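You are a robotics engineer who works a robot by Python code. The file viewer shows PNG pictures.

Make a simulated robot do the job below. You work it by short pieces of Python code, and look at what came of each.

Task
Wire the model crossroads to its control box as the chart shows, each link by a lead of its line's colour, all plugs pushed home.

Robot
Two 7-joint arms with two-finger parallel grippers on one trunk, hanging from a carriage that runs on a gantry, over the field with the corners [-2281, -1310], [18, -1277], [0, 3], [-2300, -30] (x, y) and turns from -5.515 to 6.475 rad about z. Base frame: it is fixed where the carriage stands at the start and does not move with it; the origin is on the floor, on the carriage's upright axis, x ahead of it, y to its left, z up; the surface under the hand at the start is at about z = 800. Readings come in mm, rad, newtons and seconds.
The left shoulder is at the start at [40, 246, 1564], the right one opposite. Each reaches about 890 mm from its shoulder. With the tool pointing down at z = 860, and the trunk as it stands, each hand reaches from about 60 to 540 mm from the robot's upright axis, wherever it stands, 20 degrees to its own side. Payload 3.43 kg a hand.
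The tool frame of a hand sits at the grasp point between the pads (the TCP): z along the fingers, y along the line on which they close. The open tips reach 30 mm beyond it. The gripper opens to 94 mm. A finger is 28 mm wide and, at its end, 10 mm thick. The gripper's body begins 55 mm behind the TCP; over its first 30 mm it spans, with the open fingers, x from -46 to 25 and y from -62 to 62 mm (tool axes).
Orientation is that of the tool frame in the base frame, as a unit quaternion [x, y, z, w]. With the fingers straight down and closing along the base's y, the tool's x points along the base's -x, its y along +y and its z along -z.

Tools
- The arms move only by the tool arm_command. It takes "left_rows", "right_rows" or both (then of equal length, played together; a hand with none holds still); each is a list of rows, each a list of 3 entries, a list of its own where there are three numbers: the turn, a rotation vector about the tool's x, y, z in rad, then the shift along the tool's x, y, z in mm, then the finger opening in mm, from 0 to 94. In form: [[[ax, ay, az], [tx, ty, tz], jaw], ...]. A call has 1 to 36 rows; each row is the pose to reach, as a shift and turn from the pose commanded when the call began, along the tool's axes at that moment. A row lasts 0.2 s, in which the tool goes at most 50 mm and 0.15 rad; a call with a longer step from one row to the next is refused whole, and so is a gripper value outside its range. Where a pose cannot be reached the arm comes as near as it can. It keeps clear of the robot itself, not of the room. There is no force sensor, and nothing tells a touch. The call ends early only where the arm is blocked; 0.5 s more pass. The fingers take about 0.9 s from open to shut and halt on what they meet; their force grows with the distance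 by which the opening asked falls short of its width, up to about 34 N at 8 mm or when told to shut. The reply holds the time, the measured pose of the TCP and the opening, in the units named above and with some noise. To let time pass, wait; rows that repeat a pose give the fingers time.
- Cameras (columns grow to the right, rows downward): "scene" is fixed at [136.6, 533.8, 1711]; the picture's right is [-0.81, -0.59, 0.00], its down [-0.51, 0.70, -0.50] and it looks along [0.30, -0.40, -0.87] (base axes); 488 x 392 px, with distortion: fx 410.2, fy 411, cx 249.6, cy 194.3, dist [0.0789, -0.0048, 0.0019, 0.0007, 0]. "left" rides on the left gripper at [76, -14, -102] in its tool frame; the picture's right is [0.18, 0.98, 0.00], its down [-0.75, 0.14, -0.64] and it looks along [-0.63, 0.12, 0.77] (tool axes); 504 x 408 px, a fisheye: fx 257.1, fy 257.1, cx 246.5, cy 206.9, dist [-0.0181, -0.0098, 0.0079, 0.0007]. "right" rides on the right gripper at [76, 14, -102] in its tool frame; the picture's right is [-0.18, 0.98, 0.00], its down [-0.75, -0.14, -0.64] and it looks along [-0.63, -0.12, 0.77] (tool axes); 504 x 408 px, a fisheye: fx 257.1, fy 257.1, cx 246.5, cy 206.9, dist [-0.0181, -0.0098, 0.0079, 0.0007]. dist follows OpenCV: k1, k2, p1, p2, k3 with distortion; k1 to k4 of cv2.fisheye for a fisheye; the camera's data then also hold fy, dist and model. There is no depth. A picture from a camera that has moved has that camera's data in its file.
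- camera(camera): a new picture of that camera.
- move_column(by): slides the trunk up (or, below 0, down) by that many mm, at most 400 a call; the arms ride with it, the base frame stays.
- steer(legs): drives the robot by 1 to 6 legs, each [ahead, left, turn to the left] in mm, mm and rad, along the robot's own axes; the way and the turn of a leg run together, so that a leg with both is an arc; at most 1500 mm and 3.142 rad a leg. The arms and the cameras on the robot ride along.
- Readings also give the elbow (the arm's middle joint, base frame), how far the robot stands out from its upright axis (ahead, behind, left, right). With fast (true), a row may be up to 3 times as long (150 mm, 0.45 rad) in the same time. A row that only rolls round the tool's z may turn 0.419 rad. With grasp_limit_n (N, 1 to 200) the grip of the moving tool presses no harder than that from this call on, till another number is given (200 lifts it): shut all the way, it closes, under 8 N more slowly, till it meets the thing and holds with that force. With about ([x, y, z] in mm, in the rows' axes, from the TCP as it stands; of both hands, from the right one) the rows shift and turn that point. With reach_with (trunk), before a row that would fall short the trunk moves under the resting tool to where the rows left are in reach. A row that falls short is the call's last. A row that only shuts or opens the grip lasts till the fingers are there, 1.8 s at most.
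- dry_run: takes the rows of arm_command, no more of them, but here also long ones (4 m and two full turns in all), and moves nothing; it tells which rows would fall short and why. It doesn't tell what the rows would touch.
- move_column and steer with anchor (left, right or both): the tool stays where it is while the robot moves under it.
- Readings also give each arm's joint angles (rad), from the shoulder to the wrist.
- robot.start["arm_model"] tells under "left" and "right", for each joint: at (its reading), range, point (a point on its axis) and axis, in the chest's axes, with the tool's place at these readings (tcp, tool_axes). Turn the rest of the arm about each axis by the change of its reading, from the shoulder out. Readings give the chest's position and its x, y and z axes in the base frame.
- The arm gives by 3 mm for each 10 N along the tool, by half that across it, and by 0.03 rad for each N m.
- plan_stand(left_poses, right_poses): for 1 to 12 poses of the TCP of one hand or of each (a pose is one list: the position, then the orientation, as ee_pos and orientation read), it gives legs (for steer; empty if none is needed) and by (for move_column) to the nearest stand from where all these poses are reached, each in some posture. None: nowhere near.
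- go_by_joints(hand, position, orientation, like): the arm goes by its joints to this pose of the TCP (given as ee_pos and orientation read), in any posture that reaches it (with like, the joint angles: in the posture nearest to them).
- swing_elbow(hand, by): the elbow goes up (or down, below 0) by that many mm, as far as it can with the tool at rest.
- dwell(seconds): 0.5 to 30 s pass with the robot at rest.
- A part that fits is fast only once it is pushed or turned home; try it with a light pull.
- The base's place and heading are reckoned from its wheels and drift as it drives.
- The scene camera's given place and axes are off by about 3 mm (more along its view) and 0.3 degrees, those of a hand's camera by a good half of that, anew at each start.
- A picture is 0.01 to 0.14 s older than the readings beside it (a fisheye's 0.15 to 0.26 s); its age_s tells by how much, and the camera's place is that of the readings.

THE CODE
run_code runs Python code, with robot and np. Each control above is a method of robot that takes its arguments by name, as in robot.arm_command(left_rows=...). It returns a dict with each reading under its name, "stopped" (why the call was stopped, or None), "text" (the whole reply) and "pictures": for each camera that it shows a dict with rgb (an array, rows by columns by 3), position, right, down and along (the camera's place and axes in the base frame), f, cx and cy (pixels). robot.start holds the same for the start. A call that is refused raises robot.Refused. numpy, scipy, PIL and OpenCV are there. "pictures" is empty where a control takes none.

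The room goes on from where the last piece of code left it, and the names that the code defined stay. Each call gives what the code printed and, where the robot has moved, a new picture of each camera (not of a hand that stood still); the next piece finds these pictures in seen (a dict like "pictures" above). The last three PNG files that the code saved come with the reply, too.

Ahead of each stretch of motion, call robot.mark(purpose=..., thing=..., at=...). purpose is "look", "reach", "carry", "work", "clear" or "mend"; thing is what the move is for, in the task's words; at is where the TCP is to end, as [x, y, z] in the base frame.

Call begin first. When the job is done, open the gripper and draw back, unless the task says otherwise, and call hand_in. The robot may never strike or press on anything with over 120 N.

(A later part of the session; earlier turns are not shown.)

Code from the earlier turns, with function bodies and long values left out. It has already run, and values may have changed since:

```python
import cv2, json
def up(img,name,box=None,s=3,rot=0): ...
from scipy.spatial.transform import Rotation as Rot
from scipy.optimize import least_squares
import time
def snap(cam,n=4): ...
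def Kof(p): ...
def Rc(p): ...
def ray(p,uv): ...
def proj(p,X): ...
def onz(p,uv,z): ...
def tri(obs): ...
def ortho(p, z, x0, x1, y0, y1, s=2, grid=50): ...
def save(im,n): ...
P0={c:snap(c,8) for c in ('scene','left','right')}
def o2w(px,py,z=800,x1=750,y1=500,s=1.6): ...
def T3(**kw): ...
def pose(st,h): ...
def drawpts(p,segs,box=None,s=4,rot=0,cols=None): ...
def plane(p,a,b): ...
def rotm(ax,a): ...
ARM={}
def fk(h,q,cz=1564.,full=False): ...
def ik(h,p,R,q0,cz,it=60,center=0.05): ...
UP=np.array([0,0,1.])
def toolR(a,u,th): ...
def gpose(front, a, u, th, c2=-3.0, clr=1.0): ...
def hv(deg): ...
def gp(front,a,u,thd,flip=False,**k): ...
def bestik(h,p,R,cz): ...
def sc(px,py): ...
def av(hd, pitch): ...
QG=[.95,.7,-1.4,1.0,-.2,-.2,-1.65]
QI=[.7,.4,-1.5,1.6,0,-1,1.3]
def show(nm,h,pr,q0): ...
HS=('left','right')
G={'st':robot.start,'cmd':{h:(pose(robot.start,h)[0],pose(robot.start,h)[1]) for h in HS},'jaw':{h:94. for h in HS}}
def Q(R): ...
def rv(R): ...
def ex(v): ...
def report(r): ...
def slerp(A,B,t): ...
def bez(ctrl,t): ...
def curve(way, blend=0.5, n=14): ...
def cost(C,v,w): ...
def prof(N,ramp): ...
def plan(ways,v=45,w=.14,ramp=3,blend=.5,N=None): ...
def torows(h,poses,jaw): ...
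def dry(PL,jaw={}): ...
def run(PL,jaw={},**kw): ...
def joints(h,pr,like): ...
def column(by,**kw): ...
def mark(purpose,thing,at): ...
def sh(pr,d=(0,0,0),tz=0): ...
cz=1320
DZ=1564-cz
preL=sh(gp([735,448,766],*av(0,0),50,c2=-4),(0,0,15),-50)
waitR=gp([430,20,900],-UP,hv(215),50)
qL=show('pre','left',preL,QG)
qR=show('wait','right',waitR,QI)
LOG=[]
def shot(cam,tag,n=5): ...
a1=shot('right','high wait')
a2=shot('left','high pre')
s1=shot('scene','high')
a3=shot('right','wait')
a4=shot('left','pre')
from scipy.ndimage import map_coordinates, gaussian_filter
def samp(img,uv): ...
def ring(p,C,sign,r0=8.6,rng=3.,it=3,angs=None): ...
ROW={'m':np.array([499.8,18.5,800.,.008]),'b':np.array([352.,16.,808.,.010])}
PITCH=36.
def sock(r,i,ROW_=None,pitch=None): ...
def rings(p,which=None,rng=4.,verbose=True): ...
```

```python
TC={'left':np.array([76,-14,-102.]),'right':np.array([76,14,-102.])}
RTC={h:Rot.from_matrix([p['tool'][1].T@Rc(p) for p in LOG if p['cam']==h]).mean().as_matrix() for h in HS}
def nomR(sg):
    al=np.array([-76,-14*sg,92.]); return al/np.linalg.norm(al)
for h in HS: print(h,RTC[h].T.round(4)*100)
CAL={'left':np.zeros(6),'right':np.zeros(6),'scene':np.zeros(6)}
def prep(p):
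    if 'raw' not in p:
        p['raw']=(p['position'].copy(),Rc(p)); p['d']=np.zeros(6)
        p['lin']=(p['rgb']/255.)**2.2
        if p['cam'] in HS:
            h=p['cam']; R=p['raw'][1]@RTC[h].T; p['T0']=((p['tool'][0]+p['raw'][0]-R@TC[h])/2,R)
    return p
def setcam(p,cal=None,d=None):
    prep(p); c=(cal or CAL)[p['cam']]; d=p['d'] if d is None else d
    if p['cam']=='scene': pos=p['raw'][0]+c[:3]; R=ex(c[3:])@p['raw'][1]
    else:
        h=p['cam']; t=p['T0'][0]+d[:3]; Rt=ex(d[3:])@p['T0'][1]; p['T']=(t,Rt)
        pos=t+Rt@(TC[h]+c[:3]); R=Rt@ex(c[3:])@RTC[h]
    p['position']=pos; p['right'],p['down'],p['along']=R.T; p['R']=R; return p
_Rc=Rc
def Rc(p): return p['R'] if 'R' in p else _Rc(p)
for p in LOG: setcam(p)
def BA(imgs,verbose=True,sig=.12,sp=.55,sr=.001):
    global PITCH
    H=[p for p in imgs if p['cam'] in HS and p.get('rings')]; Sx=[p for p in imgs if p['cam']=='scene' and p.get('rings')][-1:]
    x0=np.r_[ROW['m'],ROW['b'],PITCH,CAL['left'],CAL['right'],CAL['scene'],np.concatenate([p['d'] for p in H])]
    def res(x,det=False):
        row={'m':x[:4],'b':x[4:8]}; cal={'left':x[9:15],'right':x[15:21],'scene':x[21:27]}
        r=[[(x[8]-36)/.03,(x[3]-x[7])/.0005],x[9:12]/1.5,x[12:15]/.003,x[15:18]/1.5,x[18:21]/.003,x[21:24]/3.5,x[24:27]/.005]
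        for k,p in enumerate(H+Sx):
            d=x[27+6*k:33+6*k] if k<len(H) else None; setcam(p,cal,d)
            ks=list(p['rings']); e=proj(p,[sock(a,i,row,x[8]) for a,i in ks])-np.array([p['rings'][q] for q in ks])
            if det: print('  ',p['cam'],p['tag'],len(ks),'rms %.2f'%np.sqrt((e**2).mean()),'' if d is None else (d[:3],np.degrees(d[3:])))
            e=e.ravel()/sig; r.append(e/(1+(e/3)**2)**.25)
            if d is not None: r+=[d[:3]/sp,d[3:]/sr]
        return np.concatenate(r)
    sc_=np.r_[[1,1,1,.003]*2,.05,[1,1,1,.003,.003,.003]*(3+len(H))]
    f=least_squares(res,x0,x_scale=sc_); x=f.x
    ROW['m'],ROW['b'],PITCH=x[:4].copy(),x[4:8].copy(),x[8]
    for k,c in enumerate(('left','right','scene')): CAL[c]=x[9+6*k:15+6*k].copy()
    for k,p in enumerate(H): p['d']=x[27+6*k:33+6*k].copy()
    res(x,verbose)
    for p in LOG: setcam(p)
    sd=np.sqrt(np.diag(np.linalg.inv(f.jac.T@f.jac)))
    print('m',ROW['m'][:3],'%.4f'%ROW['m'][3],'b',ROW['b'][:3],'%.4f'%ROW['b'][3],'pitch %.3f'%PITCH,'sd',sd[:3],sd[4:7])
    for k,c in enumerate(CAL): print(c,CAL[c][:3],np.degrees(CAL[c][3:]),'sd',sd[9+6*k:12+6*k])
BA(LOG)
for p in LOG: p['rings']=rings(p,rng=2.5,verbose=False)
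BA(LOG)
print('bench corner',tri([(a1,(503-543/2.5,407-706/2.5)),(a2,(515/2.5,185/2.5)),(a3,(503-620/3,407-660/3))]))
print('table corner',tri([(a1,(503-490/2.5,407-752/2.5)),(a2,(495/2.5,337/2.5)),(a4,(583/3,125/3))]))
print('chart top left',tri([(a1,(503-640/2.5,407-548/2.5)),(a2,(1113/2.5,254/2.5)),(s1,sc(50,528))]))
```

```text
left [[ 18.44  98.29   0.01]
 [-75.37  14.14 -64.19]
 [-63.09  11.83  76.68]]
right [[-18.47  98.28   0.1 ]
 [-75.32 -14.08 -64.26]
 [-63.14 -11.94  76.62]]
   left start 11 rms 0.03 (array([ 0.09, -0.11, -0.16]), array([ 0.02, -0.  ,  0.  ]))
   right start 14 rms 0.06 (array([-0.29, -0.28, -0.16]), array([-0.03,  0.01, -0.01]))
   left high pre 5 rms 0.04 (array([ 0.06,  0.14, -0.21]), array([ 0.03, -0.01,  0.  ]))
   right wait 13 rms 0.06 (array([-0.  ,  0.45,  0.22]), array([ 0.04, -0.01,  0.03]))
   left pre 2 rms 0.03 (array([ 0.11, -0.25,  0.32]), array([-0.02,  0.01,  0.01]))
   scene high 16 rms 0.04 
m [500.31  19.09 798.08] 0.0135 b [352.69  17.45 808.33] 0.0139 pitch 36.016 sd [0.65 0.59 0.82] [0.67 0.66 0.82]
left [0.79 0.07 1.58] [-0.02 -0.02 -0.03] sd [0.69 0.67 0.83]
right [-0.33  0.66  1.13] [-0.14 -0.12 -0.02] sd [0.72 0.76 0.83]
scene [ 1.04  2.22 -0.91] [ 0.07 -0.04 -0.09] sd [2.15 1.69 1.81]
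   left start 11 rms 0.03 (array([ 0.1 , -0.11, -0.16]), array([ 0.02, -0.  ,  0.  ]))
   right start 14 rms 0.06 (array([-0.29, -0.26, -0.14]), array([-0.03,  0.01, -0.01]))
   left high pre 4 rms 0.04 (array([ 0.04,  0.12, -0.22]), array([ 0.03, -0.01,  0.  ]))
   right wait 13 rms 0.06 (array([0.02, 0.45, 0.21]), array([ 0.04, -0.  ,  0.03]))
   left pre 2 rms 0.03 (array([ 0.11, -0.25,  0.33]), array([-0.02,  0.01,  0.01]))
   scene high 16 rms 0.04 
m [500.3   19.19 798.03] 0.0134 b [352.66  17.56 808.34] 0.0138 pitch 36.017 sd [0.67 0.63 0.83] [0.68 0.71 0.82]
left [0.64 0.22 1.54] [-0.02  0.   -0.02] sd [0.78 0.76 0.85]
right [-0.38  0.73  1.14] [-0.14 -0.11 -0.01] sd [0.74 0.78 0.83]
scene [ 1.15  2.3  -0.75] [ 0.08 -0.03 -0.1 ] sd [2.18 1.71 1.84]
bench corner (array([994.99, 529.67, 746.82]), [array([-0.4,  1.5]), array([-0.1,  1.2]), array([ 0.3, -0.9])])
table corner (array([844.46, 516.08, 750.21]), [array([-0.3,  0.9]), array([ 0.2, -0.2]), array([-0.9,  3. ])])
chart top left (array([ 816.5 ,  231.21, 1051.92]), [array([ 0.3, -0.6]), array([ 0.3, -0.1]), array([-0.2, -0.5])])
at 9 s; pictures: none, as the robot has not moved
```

```python
DIM=dict(W=12.,L=27.,r=.8,P=15.,H=12.)
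# plug pose: (front-face centre, R=[a,c,u]); body spans a in [-L,0]
def PR(a,u): return np.c_[a,np.cross(u,a),u]
def fingerboxes(T,w):
    out=[]
    for s in (1,-1):
        lo,hi=sorted((s*w/2,s*(w/2+10))); out.append((T,np.array([-12.7,lo,0]),np.array([12.7,hi,30])))
        lo,hi=sorted((s*w/2,s*(w/2+16))); out.append((T,np.array([-15,lo,-55]),np.array([15,hi,2])))
    out.append((T,np.array([-30,-58,-130]),np.array([25,58,-53]))); return out
def hidden(p,X,boxes,m=.8):
    hid=np.zeros(len(X),bool)
    for (t,R),lo,hi in boxes:
        o=(p['position']-t)@R; d=(X-p['position'])@R; d=np.where(np.abs(d)<1e-9,1e-9,d)
        t1=(lo-m-o)/d; t2=(hi+m-o)/d; tn=np.minimum(t1,t2).max(1); tf=np.maximum(t1,t2).min(1)
        hid|=(tn<tf)&(tn<1.0)&(tf>0)
    return hid
def silpts(p,pl,D,pin=True,allpts=False):
    # returns core points (unit-box coords), local normals, kind
    f,R=pl; o=(p['position']-f)@R; ctr=np.array([-D['L']/2,0,0]); hf=np.array([D['L'],D['W'],D['H']])/2-D['r']; out=[]
    for ax in range(3):
        j,k=[i for i in range(3) if i!=ax]
        for sj in (1,-1):
            for sk in (1,-1):
                e=np.zeros(3); e[j]=sj; e[k]=sk; v=o-(ctr+e*hf)
                if (v[j]*sj>0)==(v[k]*sk>0): continue
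                for s in (np.linspace(-.85,.85,12) if ax==0 else np.linspace(-.75,.75,7)):
                    e2=e.copy(); e2[ax]=s; X=ctr+e2*hf; v=o-X; n=np.cross(np.eye(3)[ax],v); n/=np.linalg.norm(n)
                    if n@e<0: n=-n
                    if ax and not allpts:   # skip where the pin or the boot crosses the outline
                        vv=v/np.linalg.norm(v); nn=np.cross([1,0,0],vv); nn/=np.linalg.norm(nn)
                        if abs(X@nn)<(2.9 if e[0]>0 else 4.3): continue
                    out.append(np.r_[e2,n,0])
    if pin:
        vv=o/np.linalg.norm(o); nn=np.cross([1,0,0],vv); sn=np.linalg.norm(nn); nn/=sn
        a0=max(3.,(-vv[0])/sn*8+2)
        for a in np.arange(a0,D['P']-2.4,1.5):
            for s in (1,-1): out.append(np.r_[a,0,0,nn*s,1])
        n=np.array([1.,0,0])-vv*vv[0]; n/=np.linalg.norm(n)
        if a0<D['P']-2: out+=[np.r_[0,0,0,n,2]]
    return np.array(out)
def sil3(S,pl,D):
    f,R=pl; ctr=np.array([-D['L']/2,0,0]); hf=np.array([D['L'],D['W'],D['H']])/2-D['r']; k=S[:,6:7]; n=S[:,3:6]
    X=np.where(k==0,ctr+S[:,:3]*hf+n*D['r'],np.where(k==1,S[:,:3]+n*D.get('pr',2.),np.array([D['P']-2,0,0])+n*2))
    return f+X@R.T,n@R.T
def edgeobs(p,pl,D,rng,boxes=(),pin=True,gam=2.2):
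    S=silpts(p,pl,D,pin); X,N=sil3(S,pl,D); ok=~hidden(p,X,boxes); S,X,N=S[ok],X[ok],N[ok]
    uv=proj(p,X); n=proj(p,X+N*.1)-uv; n/=np.linalg.norm(n,axis=1)[:,None]
    ts=np.arange(-rng-2,rng+2.01,.2); U=uv[:,None]+n[:,None]*ts[None,:,None]
    pr=samp((p['rgb']/255.)**gam,U); g=np.linalg.norm(np.gradient(pr**(1/gam),axis=1),axis=2)*5*255
    wgt=np.exp(-.5*(ts/(rng*1.1))**2)*(np.abs(ts)<=rng); j=(g*wgt).argmax(1); st=g[np.arange(len(j)),j]; off=np.zeros(len(j)); hw=9
    for i,jj in enumerate(j):
        a,b=pr[i,jj-hw],pr[i,jj+hw]; d=b-a; fr=np.clip((pr[i,jj-hw:jj+hw+1]-a)@d/(d@d+1e-12),0,1); off[i]=ts[jj]+(.5-fr.mean())*(2*hw+1)*.2
    w=np.clip(st/14,0,1)*np.where(S[:,6]==1,.45,np.where(S[:,6]==2,.6,1.))
    w[(uv.min(1)<3)|(uv[:,0]>p['rgb'].shape[1]-4)|(uv[:,1]>p['rgb'].shape[0]-4)]=0
    return S,uv+n*off[:,None],n,w
def fitplug(views,mk,x0,prior=None,rngs=(3,2,1.5,1.2),pin=True,verbose=True,fs=.3):
    # views: list of (picture, occluding boxes); mk(x)->(pose,dims)
    x=np.array(x0,float)
    for rng in rngs:
        pl,D=mk(x); O=[edgeobs(p,pl,D,rng,b,pin) for p,b in views]
        def res(x,split=False):
            pl,D=mk(x); r=[]
            for (p,b),(S,t,n,w) in zip(views,O):
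                e=((proj(p,sil3(S,pl,D)[0])-t)*n).sum(1)
                r.append(e*w if split else w*e/(1+(e/fs)**2)**.25/.35)
            return r if split else np.concatenate(r+([np.atleast_1d(prior(x))] if prior else []))
        f=least_squares(res,x,diff_step=None); x=f.x
    sd=np.sqrt(np.diag(np.linalg.inv(f.jac.T@f.jac+1e-9*np.eye(len(x)))))
    if verbose: print(' fit',x,'sd',sd,'rms',['%.2f/%d'%(np.sqrt(np.mean(e**2)),len(e)) for e in res(x,True)])
    return x
def plugview(p,pl,D=None,half=32,s=8,extra=(),boxes=(),ctr=None,rot=0):
    D=D or DIM; S=silpts(p,pl,D,True,True); X,_=sil3(S,pl,D); X=X[~hidden(p,X,boxes,0)]
    c=proj(p,pl[0]-pl[1][:,0]*6 if ctr is None else ctr)[0].round().astype(int); box=(c[0]-half,c[1]-half,c[0]+half,c[1]+half)
    im=drawpts(p,list(extra),box,s)
    for uv in (proj(p,X)+.5-box[:2])*s-.5: cv2.circle(im,tuple(np.round(uv*16).astype(int)),24,(255,0,255),-1,cv2.LINE_AA,4)
    return np.ascontiguousarray(im[::-1,::-1]) if rot else im
def tile(ims,n,cols=3,size=512):
    ims=[cv2.resize(i,(size,size),interpolation=cv2.INTER_AREA) for i in ims]; cols=min(cols,len(ims))
    while len(ims)%cols: ims.append(np.zeros_like(ims[0]))
    save(np.vstack([np.hstack(ims[i:i+cols]) for i in range(0,len(ims),cols)]),n)
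ims=[]; LY={}
for nm,f in [('blueL',(736,448)),('redL',(724,405)),('yellowL',(776,345))]:
    def mk(x): return (x[:3],PR(hv(x[3]),UP)),dict(W=x[4],H=x[4],L=x[5],r=.8,P=15.)
    vs=[(a4,()),(a2,()),(P0['left'],())]
    x=fitplug(vs,mk,[*f,765,0,12,27],pin=False,rngs=(5,3,2,1.5,1.2)); LY[nm]=x
    ims+=[plugview(p,*mk(x),half=hf) for (p,b),hf in zip(vs,(36,18,18))]
tile(ims,'a.png',3,420)
```

```text
fit [736.84 448.93 755.54  -2.25  11.77  24.65] sd [0.9  0.13 1.75 0.39 0.14 0.97] rms ['0.10/40', '0.41/40', '0.25/40']
 fit [722.61 405.87 763.58  -0.68  10.5   26.98] sd [0.32 0.19 0.62 0.45 0.1  0.33] rms ['0.15/37', '0.27/36', '0.14/38']
 fit [770.98 346.86 770.43   0.67   6.89 138.23] sd [ 0.8   0.42  0.62  0.3   0.15 13.22] rms ['0.47/27', '0.70/26', '0.54/26']
at 9 s; pictures: a.png
```

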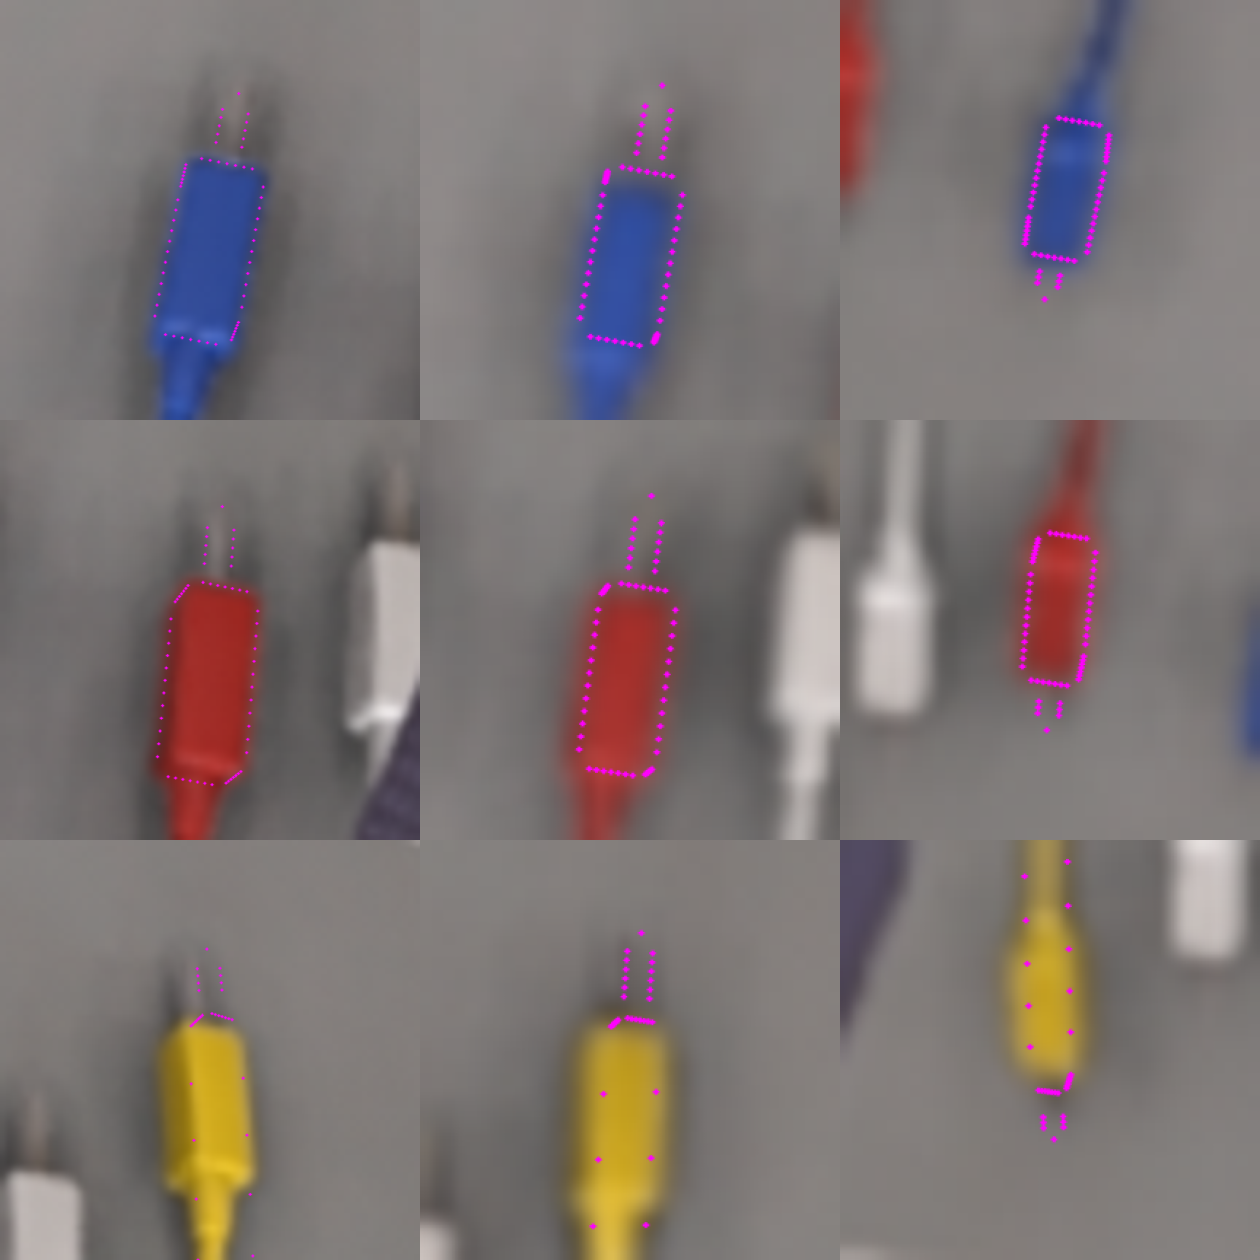

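```python
OPT={'chroma':False}
def edgeobs(p,pl,D,rng,boxes=(),pin=True,gam=2.2):
    S=silpts(p,pl,D,pin); X,N=sil3(S,pl,D); ok=~hidden(p,X,boxes); S,X,N=S[ok],X[ok],N[ok]
    uv=proj(p,X); n=proj(p,X+N*.1)-uv; n/=np.linalg.norm(n,axis=1)[:,None]
    ts=np.arange(-rng-2.4,rng+2.41,.2); U=uv[:,None]+n[:,None]*ts[None,:,None]
    pr=samp(p['lin'],U); pg=np.maximum(pr,0)**(1/gam)
    if OPT['chroma']:
        b=S[:,6]==0; pr[b]-=pr[b].mean(2,keepdims=True); pg[b]-=pg[b].mean(2,keepdims=True)
    g=np.linalg.norm(np.gradient(pg,axis=1),axis=2)*5*255
    wgt=np.exp(-.5*(ts/(rng*1.1))**2)*(np.abs(ts)<=rng); j=(g*wgt).argmax(1); st=g[np.arange(len(j)),j]; off=np.zeros(len(j)); hw=10
    for i,jj in enumerate(j):
        for rep in range(2):
            jj=int(np.clip(jj,hw,len(ts)-hw-1))
            a,b=pr[i,jj-hw],pr[i,jj+hw]; d=b-a; fr=np.clip((pr[i,jj-hw:jj+hw+1]-a)@d/(d@d+1e-12),0,1); off[i]=ts[jj]+(.5-fr.mean())*(2*hw+1)*.2
            jj=round((off[i]-ts[0])/.2)
    w=np.clip(st/12,0,1)*np.where(S[:,6]==1,.45,np.where(S[:,6]==2,.6,1.))
    w[(uv.min(1)<3)|(uv[:,0]>p['rgb'].shape[1]-4)|(uv[:,1]>p['rgb'].shape[0]-4)]=0
    return S,uv+n*off[:,None],n,w
_sp=silpts
def silpts(p,pl,D,pin=True,allpts=False):
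    f,R=pl; o=(p['position']-f)@R; ctr=np.array([-D['L']/2,0,0]); hf=np.array([D['L'],D['W'],D['H']])/2-D['r']; out=[]
    vv=o/np.linalg.norm(o); nn=np.cross([1,0,0],vv); sn=np.linalg.norm(nn); nn/=sn
    for ax in range(3):
        j,k=[i for i in range(3) if i!=ax]
        for sj in (1,-1):
            for sk in (1,-1):
                e=np.zeros(3); e[j]=sj; e[k]=sk; v=o-(ctr+e*hf)
                if (v[j]*sj>0)==(v[k]*sk>0): continue
                m=12 if ax==0 else int(np.clip(round(11*np.linalg.norm(np.cross(np.eye(3)[ax],vv))),2,11))
                for s in np.linspace(-.88,.88,m):
                    e2=e.copy(); e2[ax]=s; X=ctr+e2*hf; v=o-X; n=np.cross(np.eye(3)[ax],v); n/=np.linalg.norm(n)
                    if n@e<0: n=-n
                    if ax and not allpts and abs(X@nn)<(2.7 if e[0]>0 else 4.1): continue
                    out.append(np.r_[e2,n,0])
    if pin:
        a0=abs(vv[0])/sn*7+2.5
        for a in np.arange(a0,D['P']-2.,1.2):
            for s in (1,-1): out.append(np.r_[a,0,0,nn*s,1])
        n=np.array([1.,0,0])-vv*vv[0]; n/=np.linalg.norm(n)
        if a0<D['P']: out+=[np.r_[0,0,0,n,2]]
    return np.array(out)
OPT['chroma']=True
ims=[]
for nm,f,vs in [('blueL',(734,448,-2),(a4,a2,P0['left'],P0['right'])),('redL',(722.6,405.9,0),(a4,a2,P0['left'],P0['right'])),('yellowL',(774,345,0),(a4,a2,P0['left'],P0['right'])),('greenL',(700,262,0),(a4,s1)),('yel near',(381,331,180),(P0['left'],P0['right'],a3))]:
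    def mk(x): return (x[:3],PR(hv(x[3]),UP)),dict(W=x[4],H=x[4],L=x[5],r=.8,P=15.)
    x=fitplug([(p,()) for p in vs],mk,[f[0],f[1],763.5,f[2],11.5,27],prior=lambda x:[(x[4]-11.5)/1,(x[5]-27)/1.5],pin=False,rngs=(2.5,2,1.5,1.2,1.2)); LY[nm]=x
    ims+=[plugview(p,*mk(x),half=hf) for p,hf in zip(vs[:2],(32,18))]
tile(ims,'a.png',4,400)
```

```text
fit [731.89 449.73 765.08  -1.68  11.    26.33] sd [0.22 0.1  0.35 0.36 0.11 0.32] rms ['0.14/40', '0.30/33', '0.39/43', '0.83/40']
 fit [720.55 406.85 768.16   0.62   9.41  26.06] sd [0.21 0.14 0.35 0.5  0.1  0.32] rms ['0.29/35', '0.39/31', '0.42/36', '0.54/37']
 fit [770.16 346.47 764.91   3.23  10.26  26.55] sd [0.24 0.2  0.24 0.66 0.12 0.29] rms ['0.30/39', '0.28/35', '0.41/41', '0.95/40']
 fit [705.26 260.15 762.77  -5.65  10.33  27.82] sd [0.2  0.3  0.28 0.82 0.13 0.27] rms ['0.14/39', '0.13/38']
 fit [380.29 331.09 768.19 182.47   6.49  26.82] sd [0.25 0.4  0.28 1.33 0.16 1.18] rms ['0.97/26', '0.10/28', '0.86/26']
at 9 s; pictures: a.png
```

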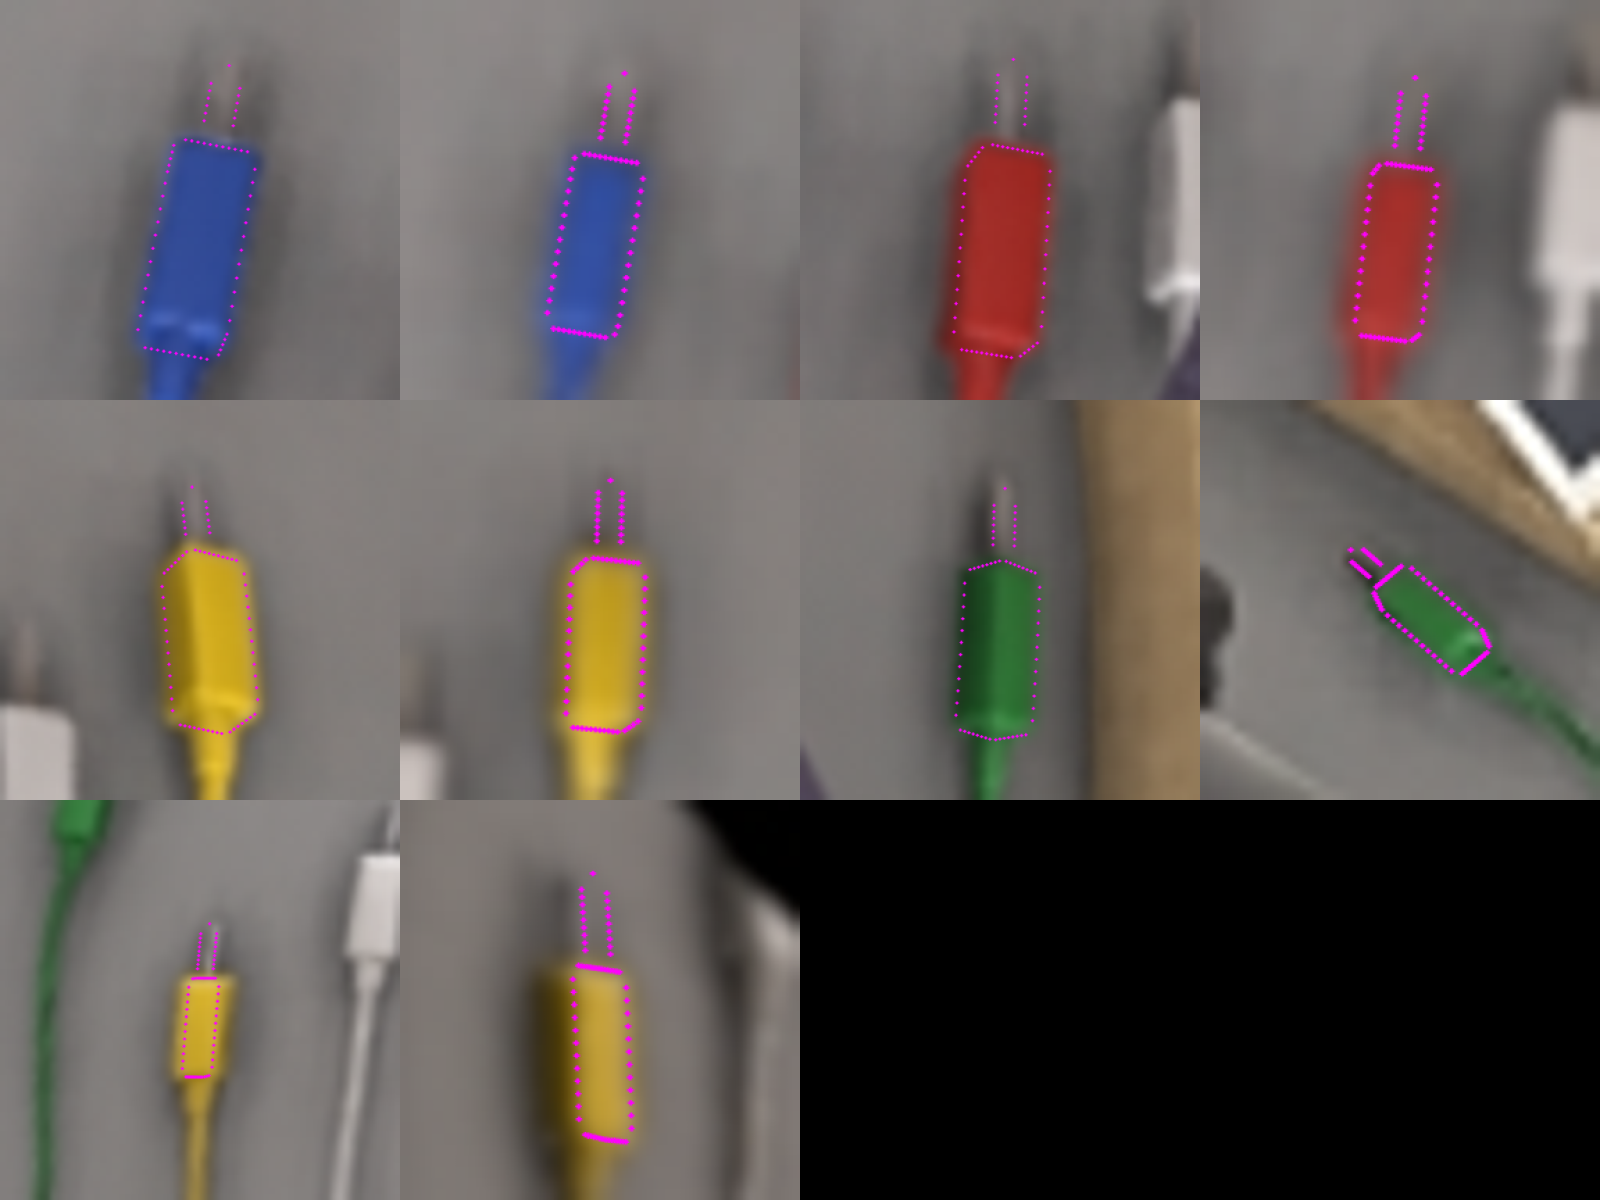

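```python
from scipy.ndimage import binary_dilation
import scipy.linalg as sla
SS=3; PSF={'left':.8,'right':.9,'scene':.55}
def castbox(o,d,lo,hi):
    di=1/np.where(np.abs(d)<1e-9,1e-9,d); t1=(lo-o)*di; t2=(hi-o)*di; tm=np.minimum(t1,t2); tn=tm.max(1); tf=np.maximum(t1,t2).min(1)
    return np.where((tn<tf)&(tn>0),tn,np.inf),tm.argmax(1)
def castplug(pos,rays,pl,D):
    f,R=pl; o=(pos-f)@R; d=rays@R
    t,ax=castbox(o,d,np.array([-D['L'],-D['W']/2,-D['H']/2]),np.array([0,D['W']/2,D['H']/2])); lab=np.where(np.isfinite(t),ax+1,0)
    dd=d[:,1]**2+d[:,2]**2; t0=-(o[1]*d[:,1]+o[2]*d[:,2])/dd; s=(o[1]*d[:,2]-o[2]*d[:,1])/np.sqrt(dd); a=o[0]+t0*d[:,0]; cot=np.abs(d[:,0])/np.sqrt(dd)
    pr=D.get('pr',2.); hc=np.sqrt(np.maximum(pr*pr-s*s,0)); tp=t0-hc/np.sqrt(dd); ah=o[0]+tp*d[:,0]
    c=np.array([D['P']-pr,0,0])-o; ts=d@c; hit=((np.abs(s)<pr)&(ah>0)&(ah<D['P']-pr)); hs=(c@c-ts*ts<pr*pr); tp=np.where(hit,tp,ts-1); m=(hit|hs)&(tp<t)
    t=np.where(m,tp,t); lab=np.where(m,np.where(s<-pr*.4,4,np.where(s>pr*.4,6,5)),lab)
    br=np.clip(3.7+(a+D['L'])*.13,2,3.7); hc=np.sqrt(np.maximum(br*br-s*s,0)); tb=t0-hc/np.sqrt(dd); ah=o[0]+tb*d[:,0]; ah2=o[0]+(t0+hc/np.sqrt(dd))*d[:,0]
    m=(np.abs(s)<br)&(ah<-D['L'])&(np.maximum(ah,ah2)>-D['L']-16)&(tb<t); t=np.where(m,tb,t); lab=np.where(m,np.where(ah>-D['L']-4,7,8),lab)
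    return t,lab
class View:
    def __init__(s,p,pl,D,boxes,extra,grid):
        s.p=p; cs=np.array([[a,b,c] for a in (-D['L']-8,D['P']) for b in (-6,6) for c in (-6,6)]); uv=proj(p,pl[0]+cs@pl[1].T); H,W=p['rgb'].shape[:2]
        mg=6+int(2*extra); x0,y0=np.maximum(uv.min(0).astype(int)-mg,0); x1,y1=np.minimum(uv.max(0).astype(int)+mg+1,[W,H]); s.box=(x0,y0,x1,y1); s.h,s.w=y1-y0,x1-x0
        V,U=np.mgrid[0:s.h*SS,0:s.w*SS].astype(float); rs=np.random.RandomState(0)
        s.rays=ray(p,np.c_[(x0-.5+(U+rs.rand(*U.shape))/SS).ravel(),(y0-.5+(V+rs.rand(*U.shape))/SS).ravel()])
        s.tf=np.full(len(s.rays),np.inf); s.lf=np.zeros(len(s.rays),int)
        for k,((t,R),lo,hi) in enumerate(boxes):
            tt,ax=castbox((p['position']-t)@R,s.rays@R,lo,hi); m=tt<s.tf; s.tf[m]=tt[m]; s.lf[m]=9+3*k+ax[m]
        s.sg=np.hypot(PSF[p['cam']],extra); I=p['lin'] if not extra else cv2.GaussianBlur(p['lin'],(0,0),extra); s.I=I[y0:y1,x0:x1]
        s.lab=s.labels(pl,D); pm=s.pool((s.lab>0)&(s.lab<8))>.3; k=int(round(3+1.5*extra)) if p['cam']!='scene' else int(round(2+1.5*extra))
        ker=cv2.getStructuringElement(cv2.MORPH_ELLIPSE,(2*k+1,2*k+1)); s.m=cv2.dilate(pm.astype(np.uint8),ker)>0
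        s.m&=~binary_dilation(s.pool(s.lab==8)>.2,iterations=1); s.m&=s.I.sum(2)>1e-4
        Y,X=np.nonzero(s.m); gx,gy=X/grid,Y/grid; ix,iy=gx.astype(int),gy.astype(int); fx,fy=gx-ix,gy-iy; nx=int(s.w/grid)+3
        ids=np.c_[iy*nx+ix,iy*nx+ix+1,(iy+1)*nx+ix,(iy+1)*nx+ix+1]; ws=np.c_[(1-fx)*(1-fy),fx*(1-fy),(1-fx)*fy,fx*fy]
        u,inv=np.unique(ids,return_inverse=True); s.B=np.zeros((len(X),len(u))); np.add.at(s.B,(np.repeat(np.arange(len(X)),4),inv.ravel()),ws.ravel())
        ix_={v:i for i,v in enumerate(u)}; E=[(ix_[v],ix_[v+e]) for v in u for e in (1,nx) if v+e in ix_]; s.Rg=np.zeros((len(E),len(u)))
        for r,(a,b) in enumerate(E): s.Rg[r,a]=1; s.Rg[r,b]=-1
        s.y=s.I[s.m]; s.w0=255/2.2/np.maximum(s.y.mean(1),.012)**.545; s.wr=np.ones(len(X))
    def labels(s,pl,D):
        t,lab=castplug(s.p['position'],s.rays,pl,D); return np.where(s.tf<t,s.lf,lab)
    def pool(s,m): return m.reshape(s.h,SS,s.w,SS).mean((1,3))
    def cov(s,pl,D,ks=None):
        lab=s.labels(pl,D); ks=ks if ks is not None else [k for k in np.unique(lab) if k>0]
        return np.stack([cv2.GaussianBlur(s.pool(lab==k),(0,0),s.sg,borderType=cv2.BORDER_REPLICATE)[s.m] for k in ks],1),ks
def synth(views,mk,x0,steps,prior=None,extras=(1.5,.7,0,0),its=3,grid=4.,verbose=True,ret=False):
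    x=np.array(x0,float); steps=np.array(steps,float); n=len(x)
    for extra in extras:
        Vs=[View(p,*mk(x),b,extra,grid*(1+extra*.6)) for p,b in views]
        for it in range(its):
            Hs=np.zeros((n,n)); g=np.zeros(n); info=[]
            for V in Vs:
                A,ks=V.cov(*mk(x)); bg=np.clip(1-A.sum(1,keepdims=True),0,1); M=np.c_[A,V.B*bg]; nk=A.shape[1]
                for rep in range(2):
                    w=V.w0*V.wr; wm=np.median(V.w0); Mw=M*w[:,None]; N=Mw.T@Mw; N[nk:,nk:]+=V.Rg.T@V.Rg*(wm*.6)**2; N+=np.eye(len(N))*(wm*.03)**2
                    cf=sla.cho_factor(N); c=sla.cho_solve(cf,Mw.T@(V.y*w[:,None])+(wm*.03)**2*V.y.mean(0)); e=(V.y-M@c); en=np.linalg.norm(e,axis=1)*V.w0/1.7
                    V.wr=1/np.sqrt(1+(en/max(2.5*np.median(en),3))**2)
                Bc=V.B@c[nk:]; J=[]
                for i in range(n):
                    dx=np.zeros(n); dx[i]=steps[i]*(1+extra); dA=(V.cov(*mk(x+dx),ks)[0]-V.cov(*mk(x-dx),ks)[0])/(2*dx[i])
                    J.append((dA@c[:nk]-dA.sum(1,keepdims=True)*Bc)*w[:,None])
                J=np.array(J); sig=max(np.sqrt(np.mean((e*w[:,None])**2)),1.5)*3.5
                for ch in range(3):
                    Jc=J[:,:,ch]; K=Jc@Mw; Hs+=(Jc@Jc.T-K@sla.cho_solve(cf,K.T))/sig**2; g+=Jc@(e[:,ch]*w)/sig**2
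                V.model=M@c; info.append('%.1f'%np.sqrt(np.mean(en**2)))
            if prior:
                r=np.atleast_1d(prior(x)); Jp=np.array([(np.atleast_1d(prior(x+np.eye(n)[i]*1e-3))-r)/1e-3 for i in range(n)]).T; Hs+=Jp.T@Jp; g-=Jp.T@r
            dx=np.linalg.solve(Hs+np.diag(1/(steps*40)**2),g)*1.15; dx*=min(1,(8*(1+extra))/np.abs(dx/steps).max()); x=x+dx
    sd=np.sqrt(np.diag(np.linalg.inv(Hs+np.diag(1/(steps*400)**2))))
    if verbose: print(' fit',x,'sd',sd,'res',info,'last',np.abs(dx/steps).max().round(1))
    return (x,Vs) if ret else x
t0=time.time(); ims=[]
for nm,f,vs in [('blueL',(732,449.7,-2),(a4,a2,P0['left'],P0['right'])),('redL',(722,406,0),(a4,a2,P0['left'],P0['right'])),('yellowL',(771,345,0),(a4,a2,P0['left'],P0['right'])),('greenL',(704,261,0),(a4,s1)),('yel near',(380,331,180),(P0['left'],P0['right'],a3))]:
    def mk(x): return (x[:3],PR(hv(x[3]),UP)),dict(W=x[4],H=x[4],L=x[5],r=.3,P=15.)
    x=synth([(p,()) for p in vs],mk,[f[0],f[1],763.5,f[2],11.5,27],[.3,.3,.3,1,.3,.4],prior=lambda x:[(x[4]-11.5)/1,(x[5]-27)/1.5],extras=(1,0,0)); LY[nm]=x
    ims+=[plugview(p,*mk(x),half=hf) for p,hf in zip(vs[:2],(32,18))]
tile(ims,'a.png',4,400); print(time.time()-t0)
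```

```text
fit [733.65 449.52 761.03  -2.09  10.83  25.01] sd [0.1  0.06 0.13 0.18 0.06 0.13] res ['5.2', '5.8', '3.7', '4.0'] last 0.1
 fit [721.92 406.4  762.63   0.    10.65  26.65] sd [0.1  0.06 0.13 0.17 0.06 0.16] res ['6.1', '4.9', '4.4', '9.2'] last 0.3
 fit [771.15 345.77 762.9    2.06  10.56  26.74] sd [0.11 0.06 0.07 0.21 0.07 0.15] res ['8.7', '7.3', '3.4', '6.7'] last 0.2
 fit [706.11 260.86 761.28  -4.5   10.56  27.38] sd [0.16 0.25 0.25 0.35 0.14 0.21] res ['5.7', '6.1'] last 0.5
 fit [380.94 331.04 763.13 182.05  11.11  26.63] sd [0.09 0.05 0.07 0.19 0.1  0.17] res ['6.2', '4.6', '7.6'] last 0.4
18.758070707321167
at 9 s; pictures: a.png
```

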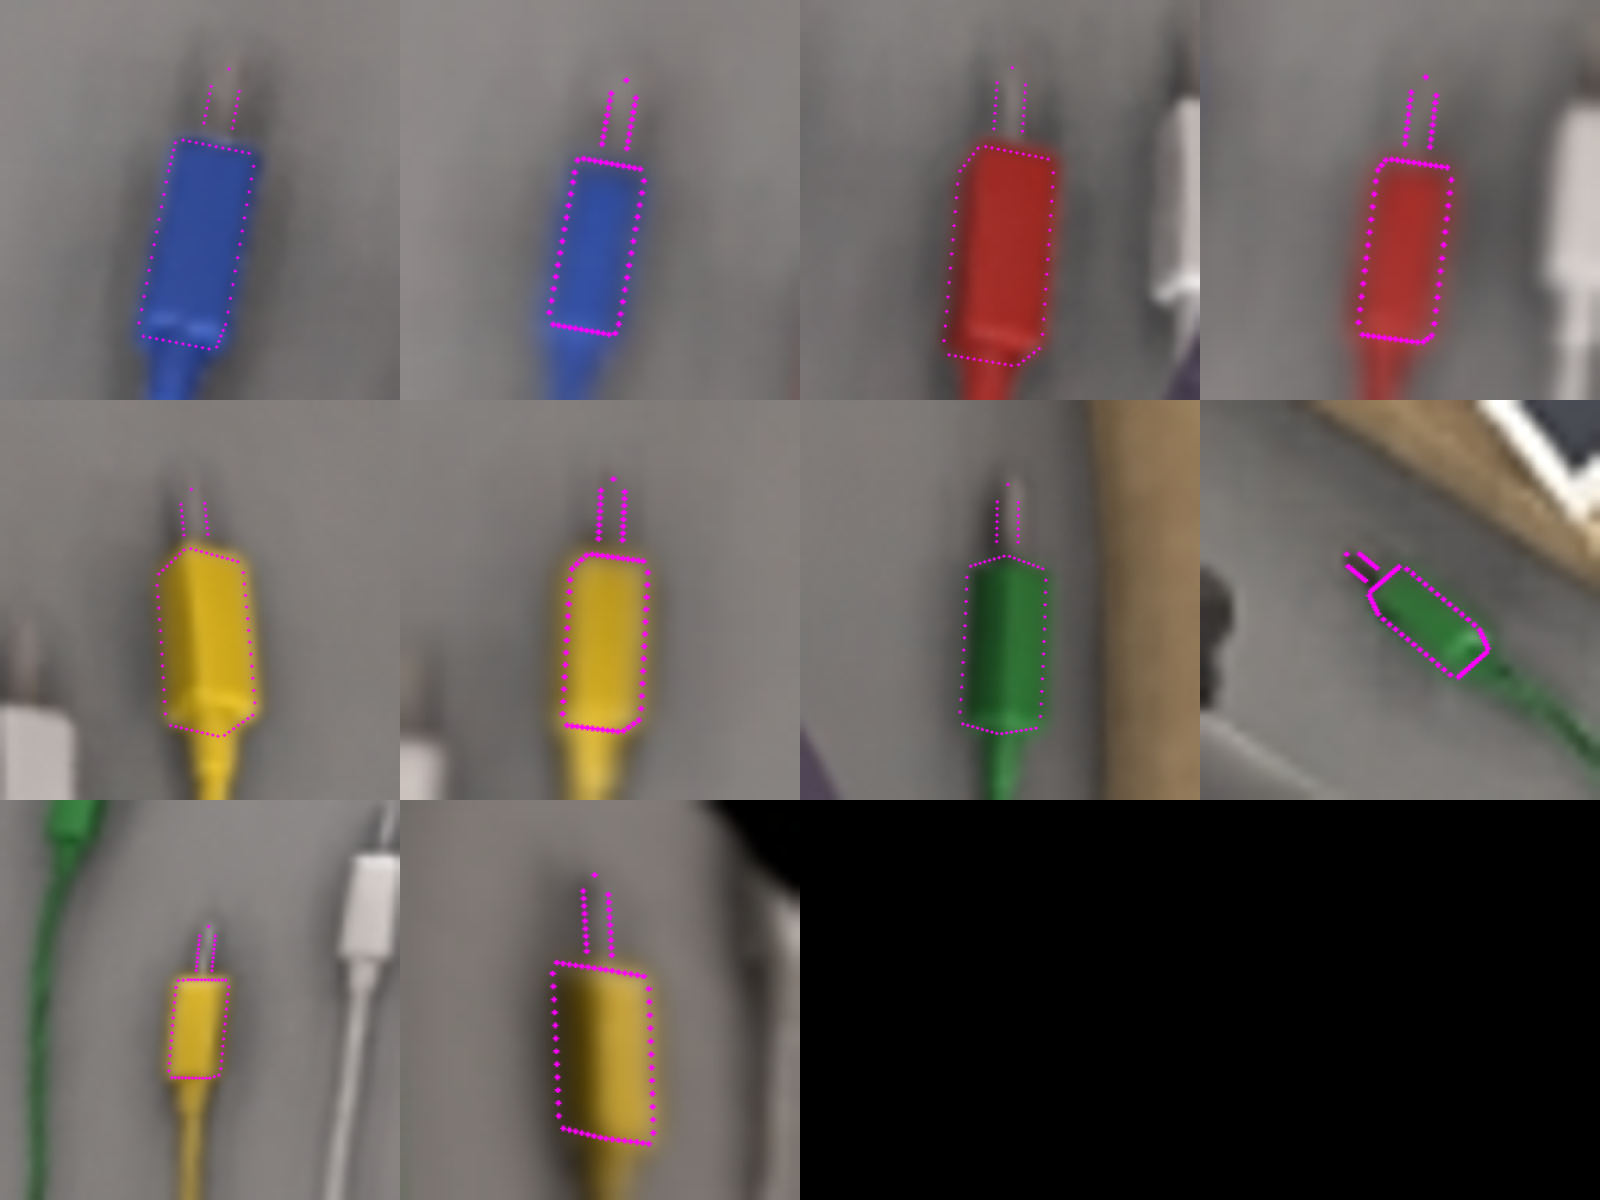

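```python
DIM=dict(W=10.8,H=10.8,L=26.8,r=.3,P=15.); ZP=763.0
ims=[]
for p in (a4,a3):
    t,R=p['T']
    for sg in (1,-1):
        y=47.2*sg; o=57.2*sg
        segs=[t+np.array(a)@R.T for a in ([[12,y,0],[12,y,30],[-12,y,30],[-12,y,0]],[[12,y,30],[12,o,30],[12,o,0]],[[14,y,-30],[14,y,0],[-14,y,0],[-14,y,-30]])]
        c=proj(p,t+R@[0,y+3*sg,12])[0].astype(int); q=dict(p); q['rgb']=np.clip(255*(p['rgb']/255.)**.6,0,255).astype(np.uint8)
        ims.append(drawpts(q,segs,(c[0]-42,c[1]-42,c[0]+42,c[1]+42),9))
tile(ims,'a.png',2,700)
def fitlying(p,f,hd,vs=None,extras=(2,1,0,0)):
    mk=lambda x:((np.r_[x[:2],ZP],PR(hv(x[2]),UP)),DIM)
    x=synth([(q,fingerboxes(q['T'],q['w']) if q is p else ()) for q in [p]+(vs or [])],mk,[f[0],f[1],hd],[.3,.3,1],extras=extras); return x,mk(x)[0]
x,plA=fitlying(a4,(733,449.5),-2)
```

```text
fit [733.24 449.73  -1.76] sd [0.09 0.09 0.26] res ['6.2'] last 0.1
at 9 s; pictures: a.png
```

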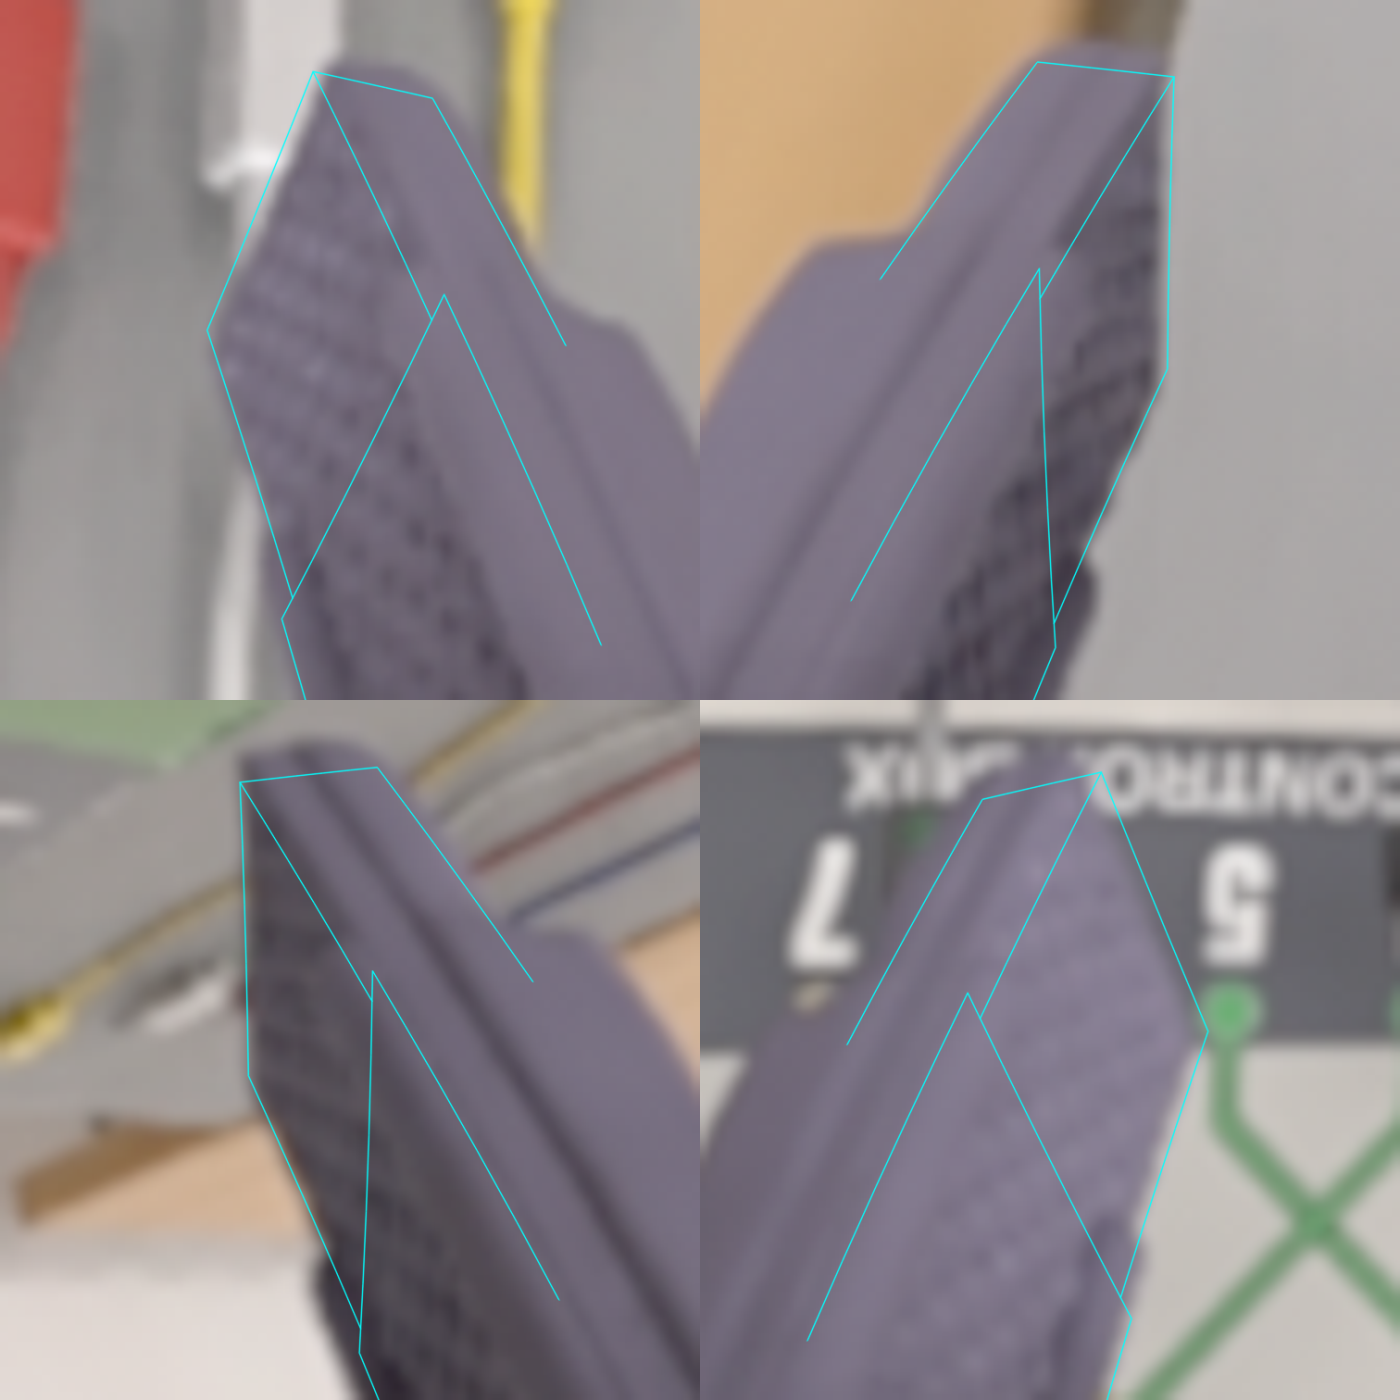

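```python
def fingerboxes(T,w):
    out=[]
    for s in (1,-1):
        lo,hi=sorted((s*w/2,s*(w/2+10))); out.append((T,np.array([-12.3,lo,0]),np.array([13,hi,30])))
        lo,hi=sorted((s*w/2,s*(w/2+16))); out.append((T,np.array([-15,lo,-55]),np.array([15,hi,3])))
    out.append((T,np.array([-30,-58,-130]),np.array([25,58,-53]))); return out
def grasp(pl,thd=50,c2=-4.,c1u=-4.1):
    f,Rp=pl; a,u=Rp[:,0],Rp[:,2]; th=np.radians(thd); R=toolR(a,u,th); C1=f+a*(c2-25*np.cos(th))+u*c1u
    return C1+12.5*R[:,0]-30*R[:,2],R
def rel(T,pl): return T[1].T@(pl[0]-T[0]),T[1].T@pl[1]
def absp(T,r): return T[0]+T[1]@r[0],T[1]@r[1]
def toolfor(pl,r):
    R=pl[1]@r[1].T; return pl[0]-R@r[0],R
gA=grasp(plA); print(gA[0],rel(gA,plA))
PL=plan({'left':[sh(gA,(0,0,12),-8),gA]},v=12,N=9)
dry(PL,{'left':26})
mark('reach','far plug of the left blue lead',gA[0])
run(PL,{'left':26})
p=setcam(shot('left','blueL at grasp'))
x,pl=fitlying(p,plA[0],-2,extras=(1,0,0)); print(rel(p['T'],pl)[0])
tile([plugview(p,pl,half=50)],'a.png',1,800)
```

```text
[698.24 450.81 787.76] (array([ 3.54, -0.  , 42.74]), array([[ 0.64, -0.  ,  0.77],
       [-0.  , -1.  , -0.  ],
       [ 0.77,  0.  , -0.64]]))
DRY {'left': 9} every row is in reach
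t=11.5 stopped=None cz=1322
 left p=[696.6 452.7 790.9] dp=[-1.64  1.89  3.14] dr=[ 0.    0.05 -0.14] w=26.4 q=[ 0.85  0.61 -1.37  0.58 -0.09  0.05 -1.76] el=[ 263.  414. 1126.]
 right p=[411.9   7.1 933.1] dp=[ 0.87  0.38 -0.21] dr=[-0.15  0.01 -0.25] w=94.2 q=[ 0.5   0.53 -1.08  2.06 -0.68 -1.1   1.36] el=[ 200. -391. 1058.]
 fit [732.53 450.6   -3.03] sd [0.09 0.12 0.35] res ['7.5'] last 0.1
[ 1.93  1.91 45.29]
at 11 s; pictures: scene, left, a.png
```

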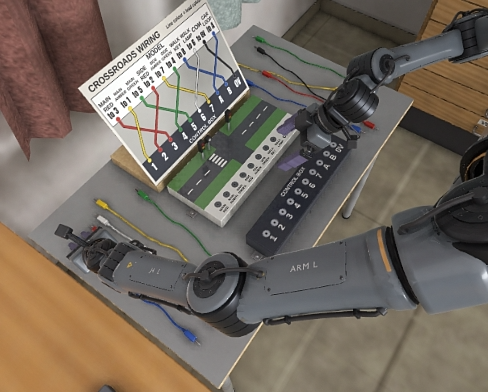

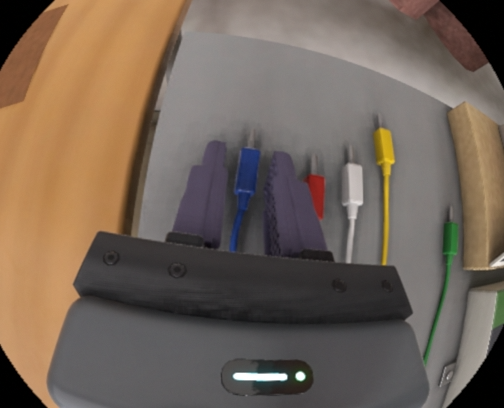

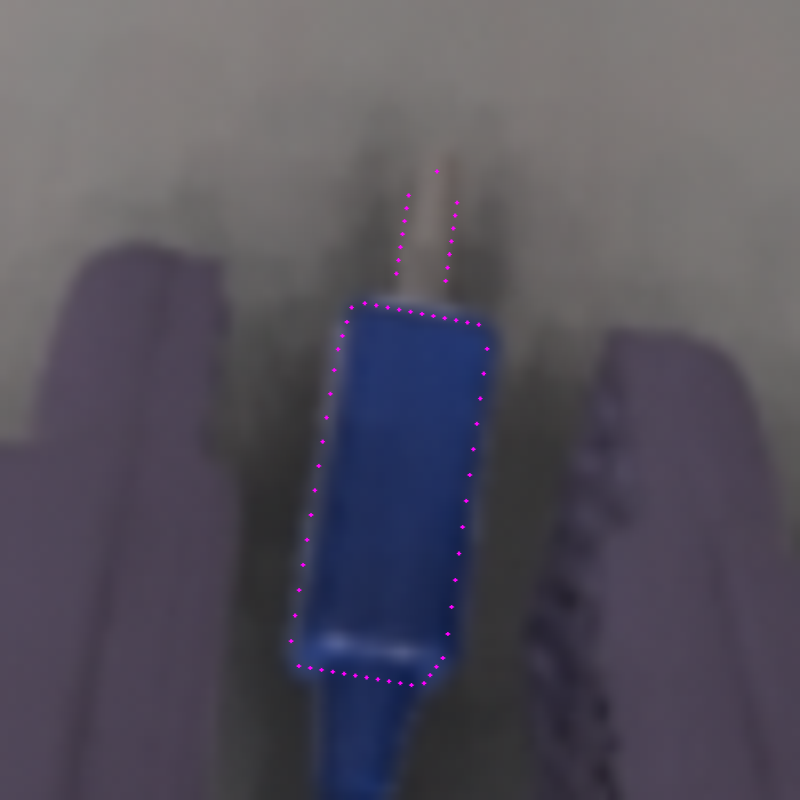

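```python
def sync(h,p=None,k=1.):
    T=(p or [q for q in LOG if q['cam']==h][-1])['T']; c=G['cmd'][h]; G['cmd'][h]=(c[0]+k*(T[0]-c[0]),slerp(c[1],T[1],k))
print(p['T'][0],p['raw'][0]-p['T'][1]@TC['left'],robot.start['chest position'],G['st']['chest position'],G['st']['robot x, y, heading'])
sync('left',p)
gA=grasp(pl); gA=(gA[0]+[0,0,.3],G['cmd']['left'][1])
run({'left':[gA,gA,gA]},{'left':[26,26,0]})
p=setcam(shot('left','blueL gripped')); print(p['T'][0]-gA[0])
x,pl=fitlying(p,pl[0],-2,extras=(1,0,0)); print(rel(p['T'],pl))
tile([plugview(p,pl,half=50)],'a.png',1,800)
```

```text
[696.72 453.66 790.68] [696.84 454.63 790.47] [0.5, 0.0, 1563.9] [-0.4, 0.4, 1321.8] [1.1, 3.6, 0.004]
t=12.5 stopped=None cz=1320
 left p=[699.7 452.8 790.9] dp=[2.13 0.34 2.84] dr=[-0.04 -0.39 -0.04] w=10.9 q=[ 0.84  0.6  -1.36  0.57 -0.09  0.05 -1.76] el=[ 265.  409. 1128.]
 right p=[411.9   6.9 932.5] dp=[ 0.87  0.18 -0.81] dr=[-0.04  0.04 -0.22] w=94.2 q=[ 0.5   0.53 -1.08  2.06 -0.68 -1.1   1.36] el=[ 198. -392. 1060.]
[1.27 1.79 2.31]
 fit [734.13 448.34  -0.02] sd [0.14 0.11 0.39] res ['8.7'] last 0.6
(array([ 1.48,  4.76, 44.77]), array([[ 0.64, -0.02,  0.77],
       [-0.03, -1.  , -0.  ],
       [ 0.77, -0.02, -0.64]]))
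at 13 s; pictures: scene, left, a.png
```

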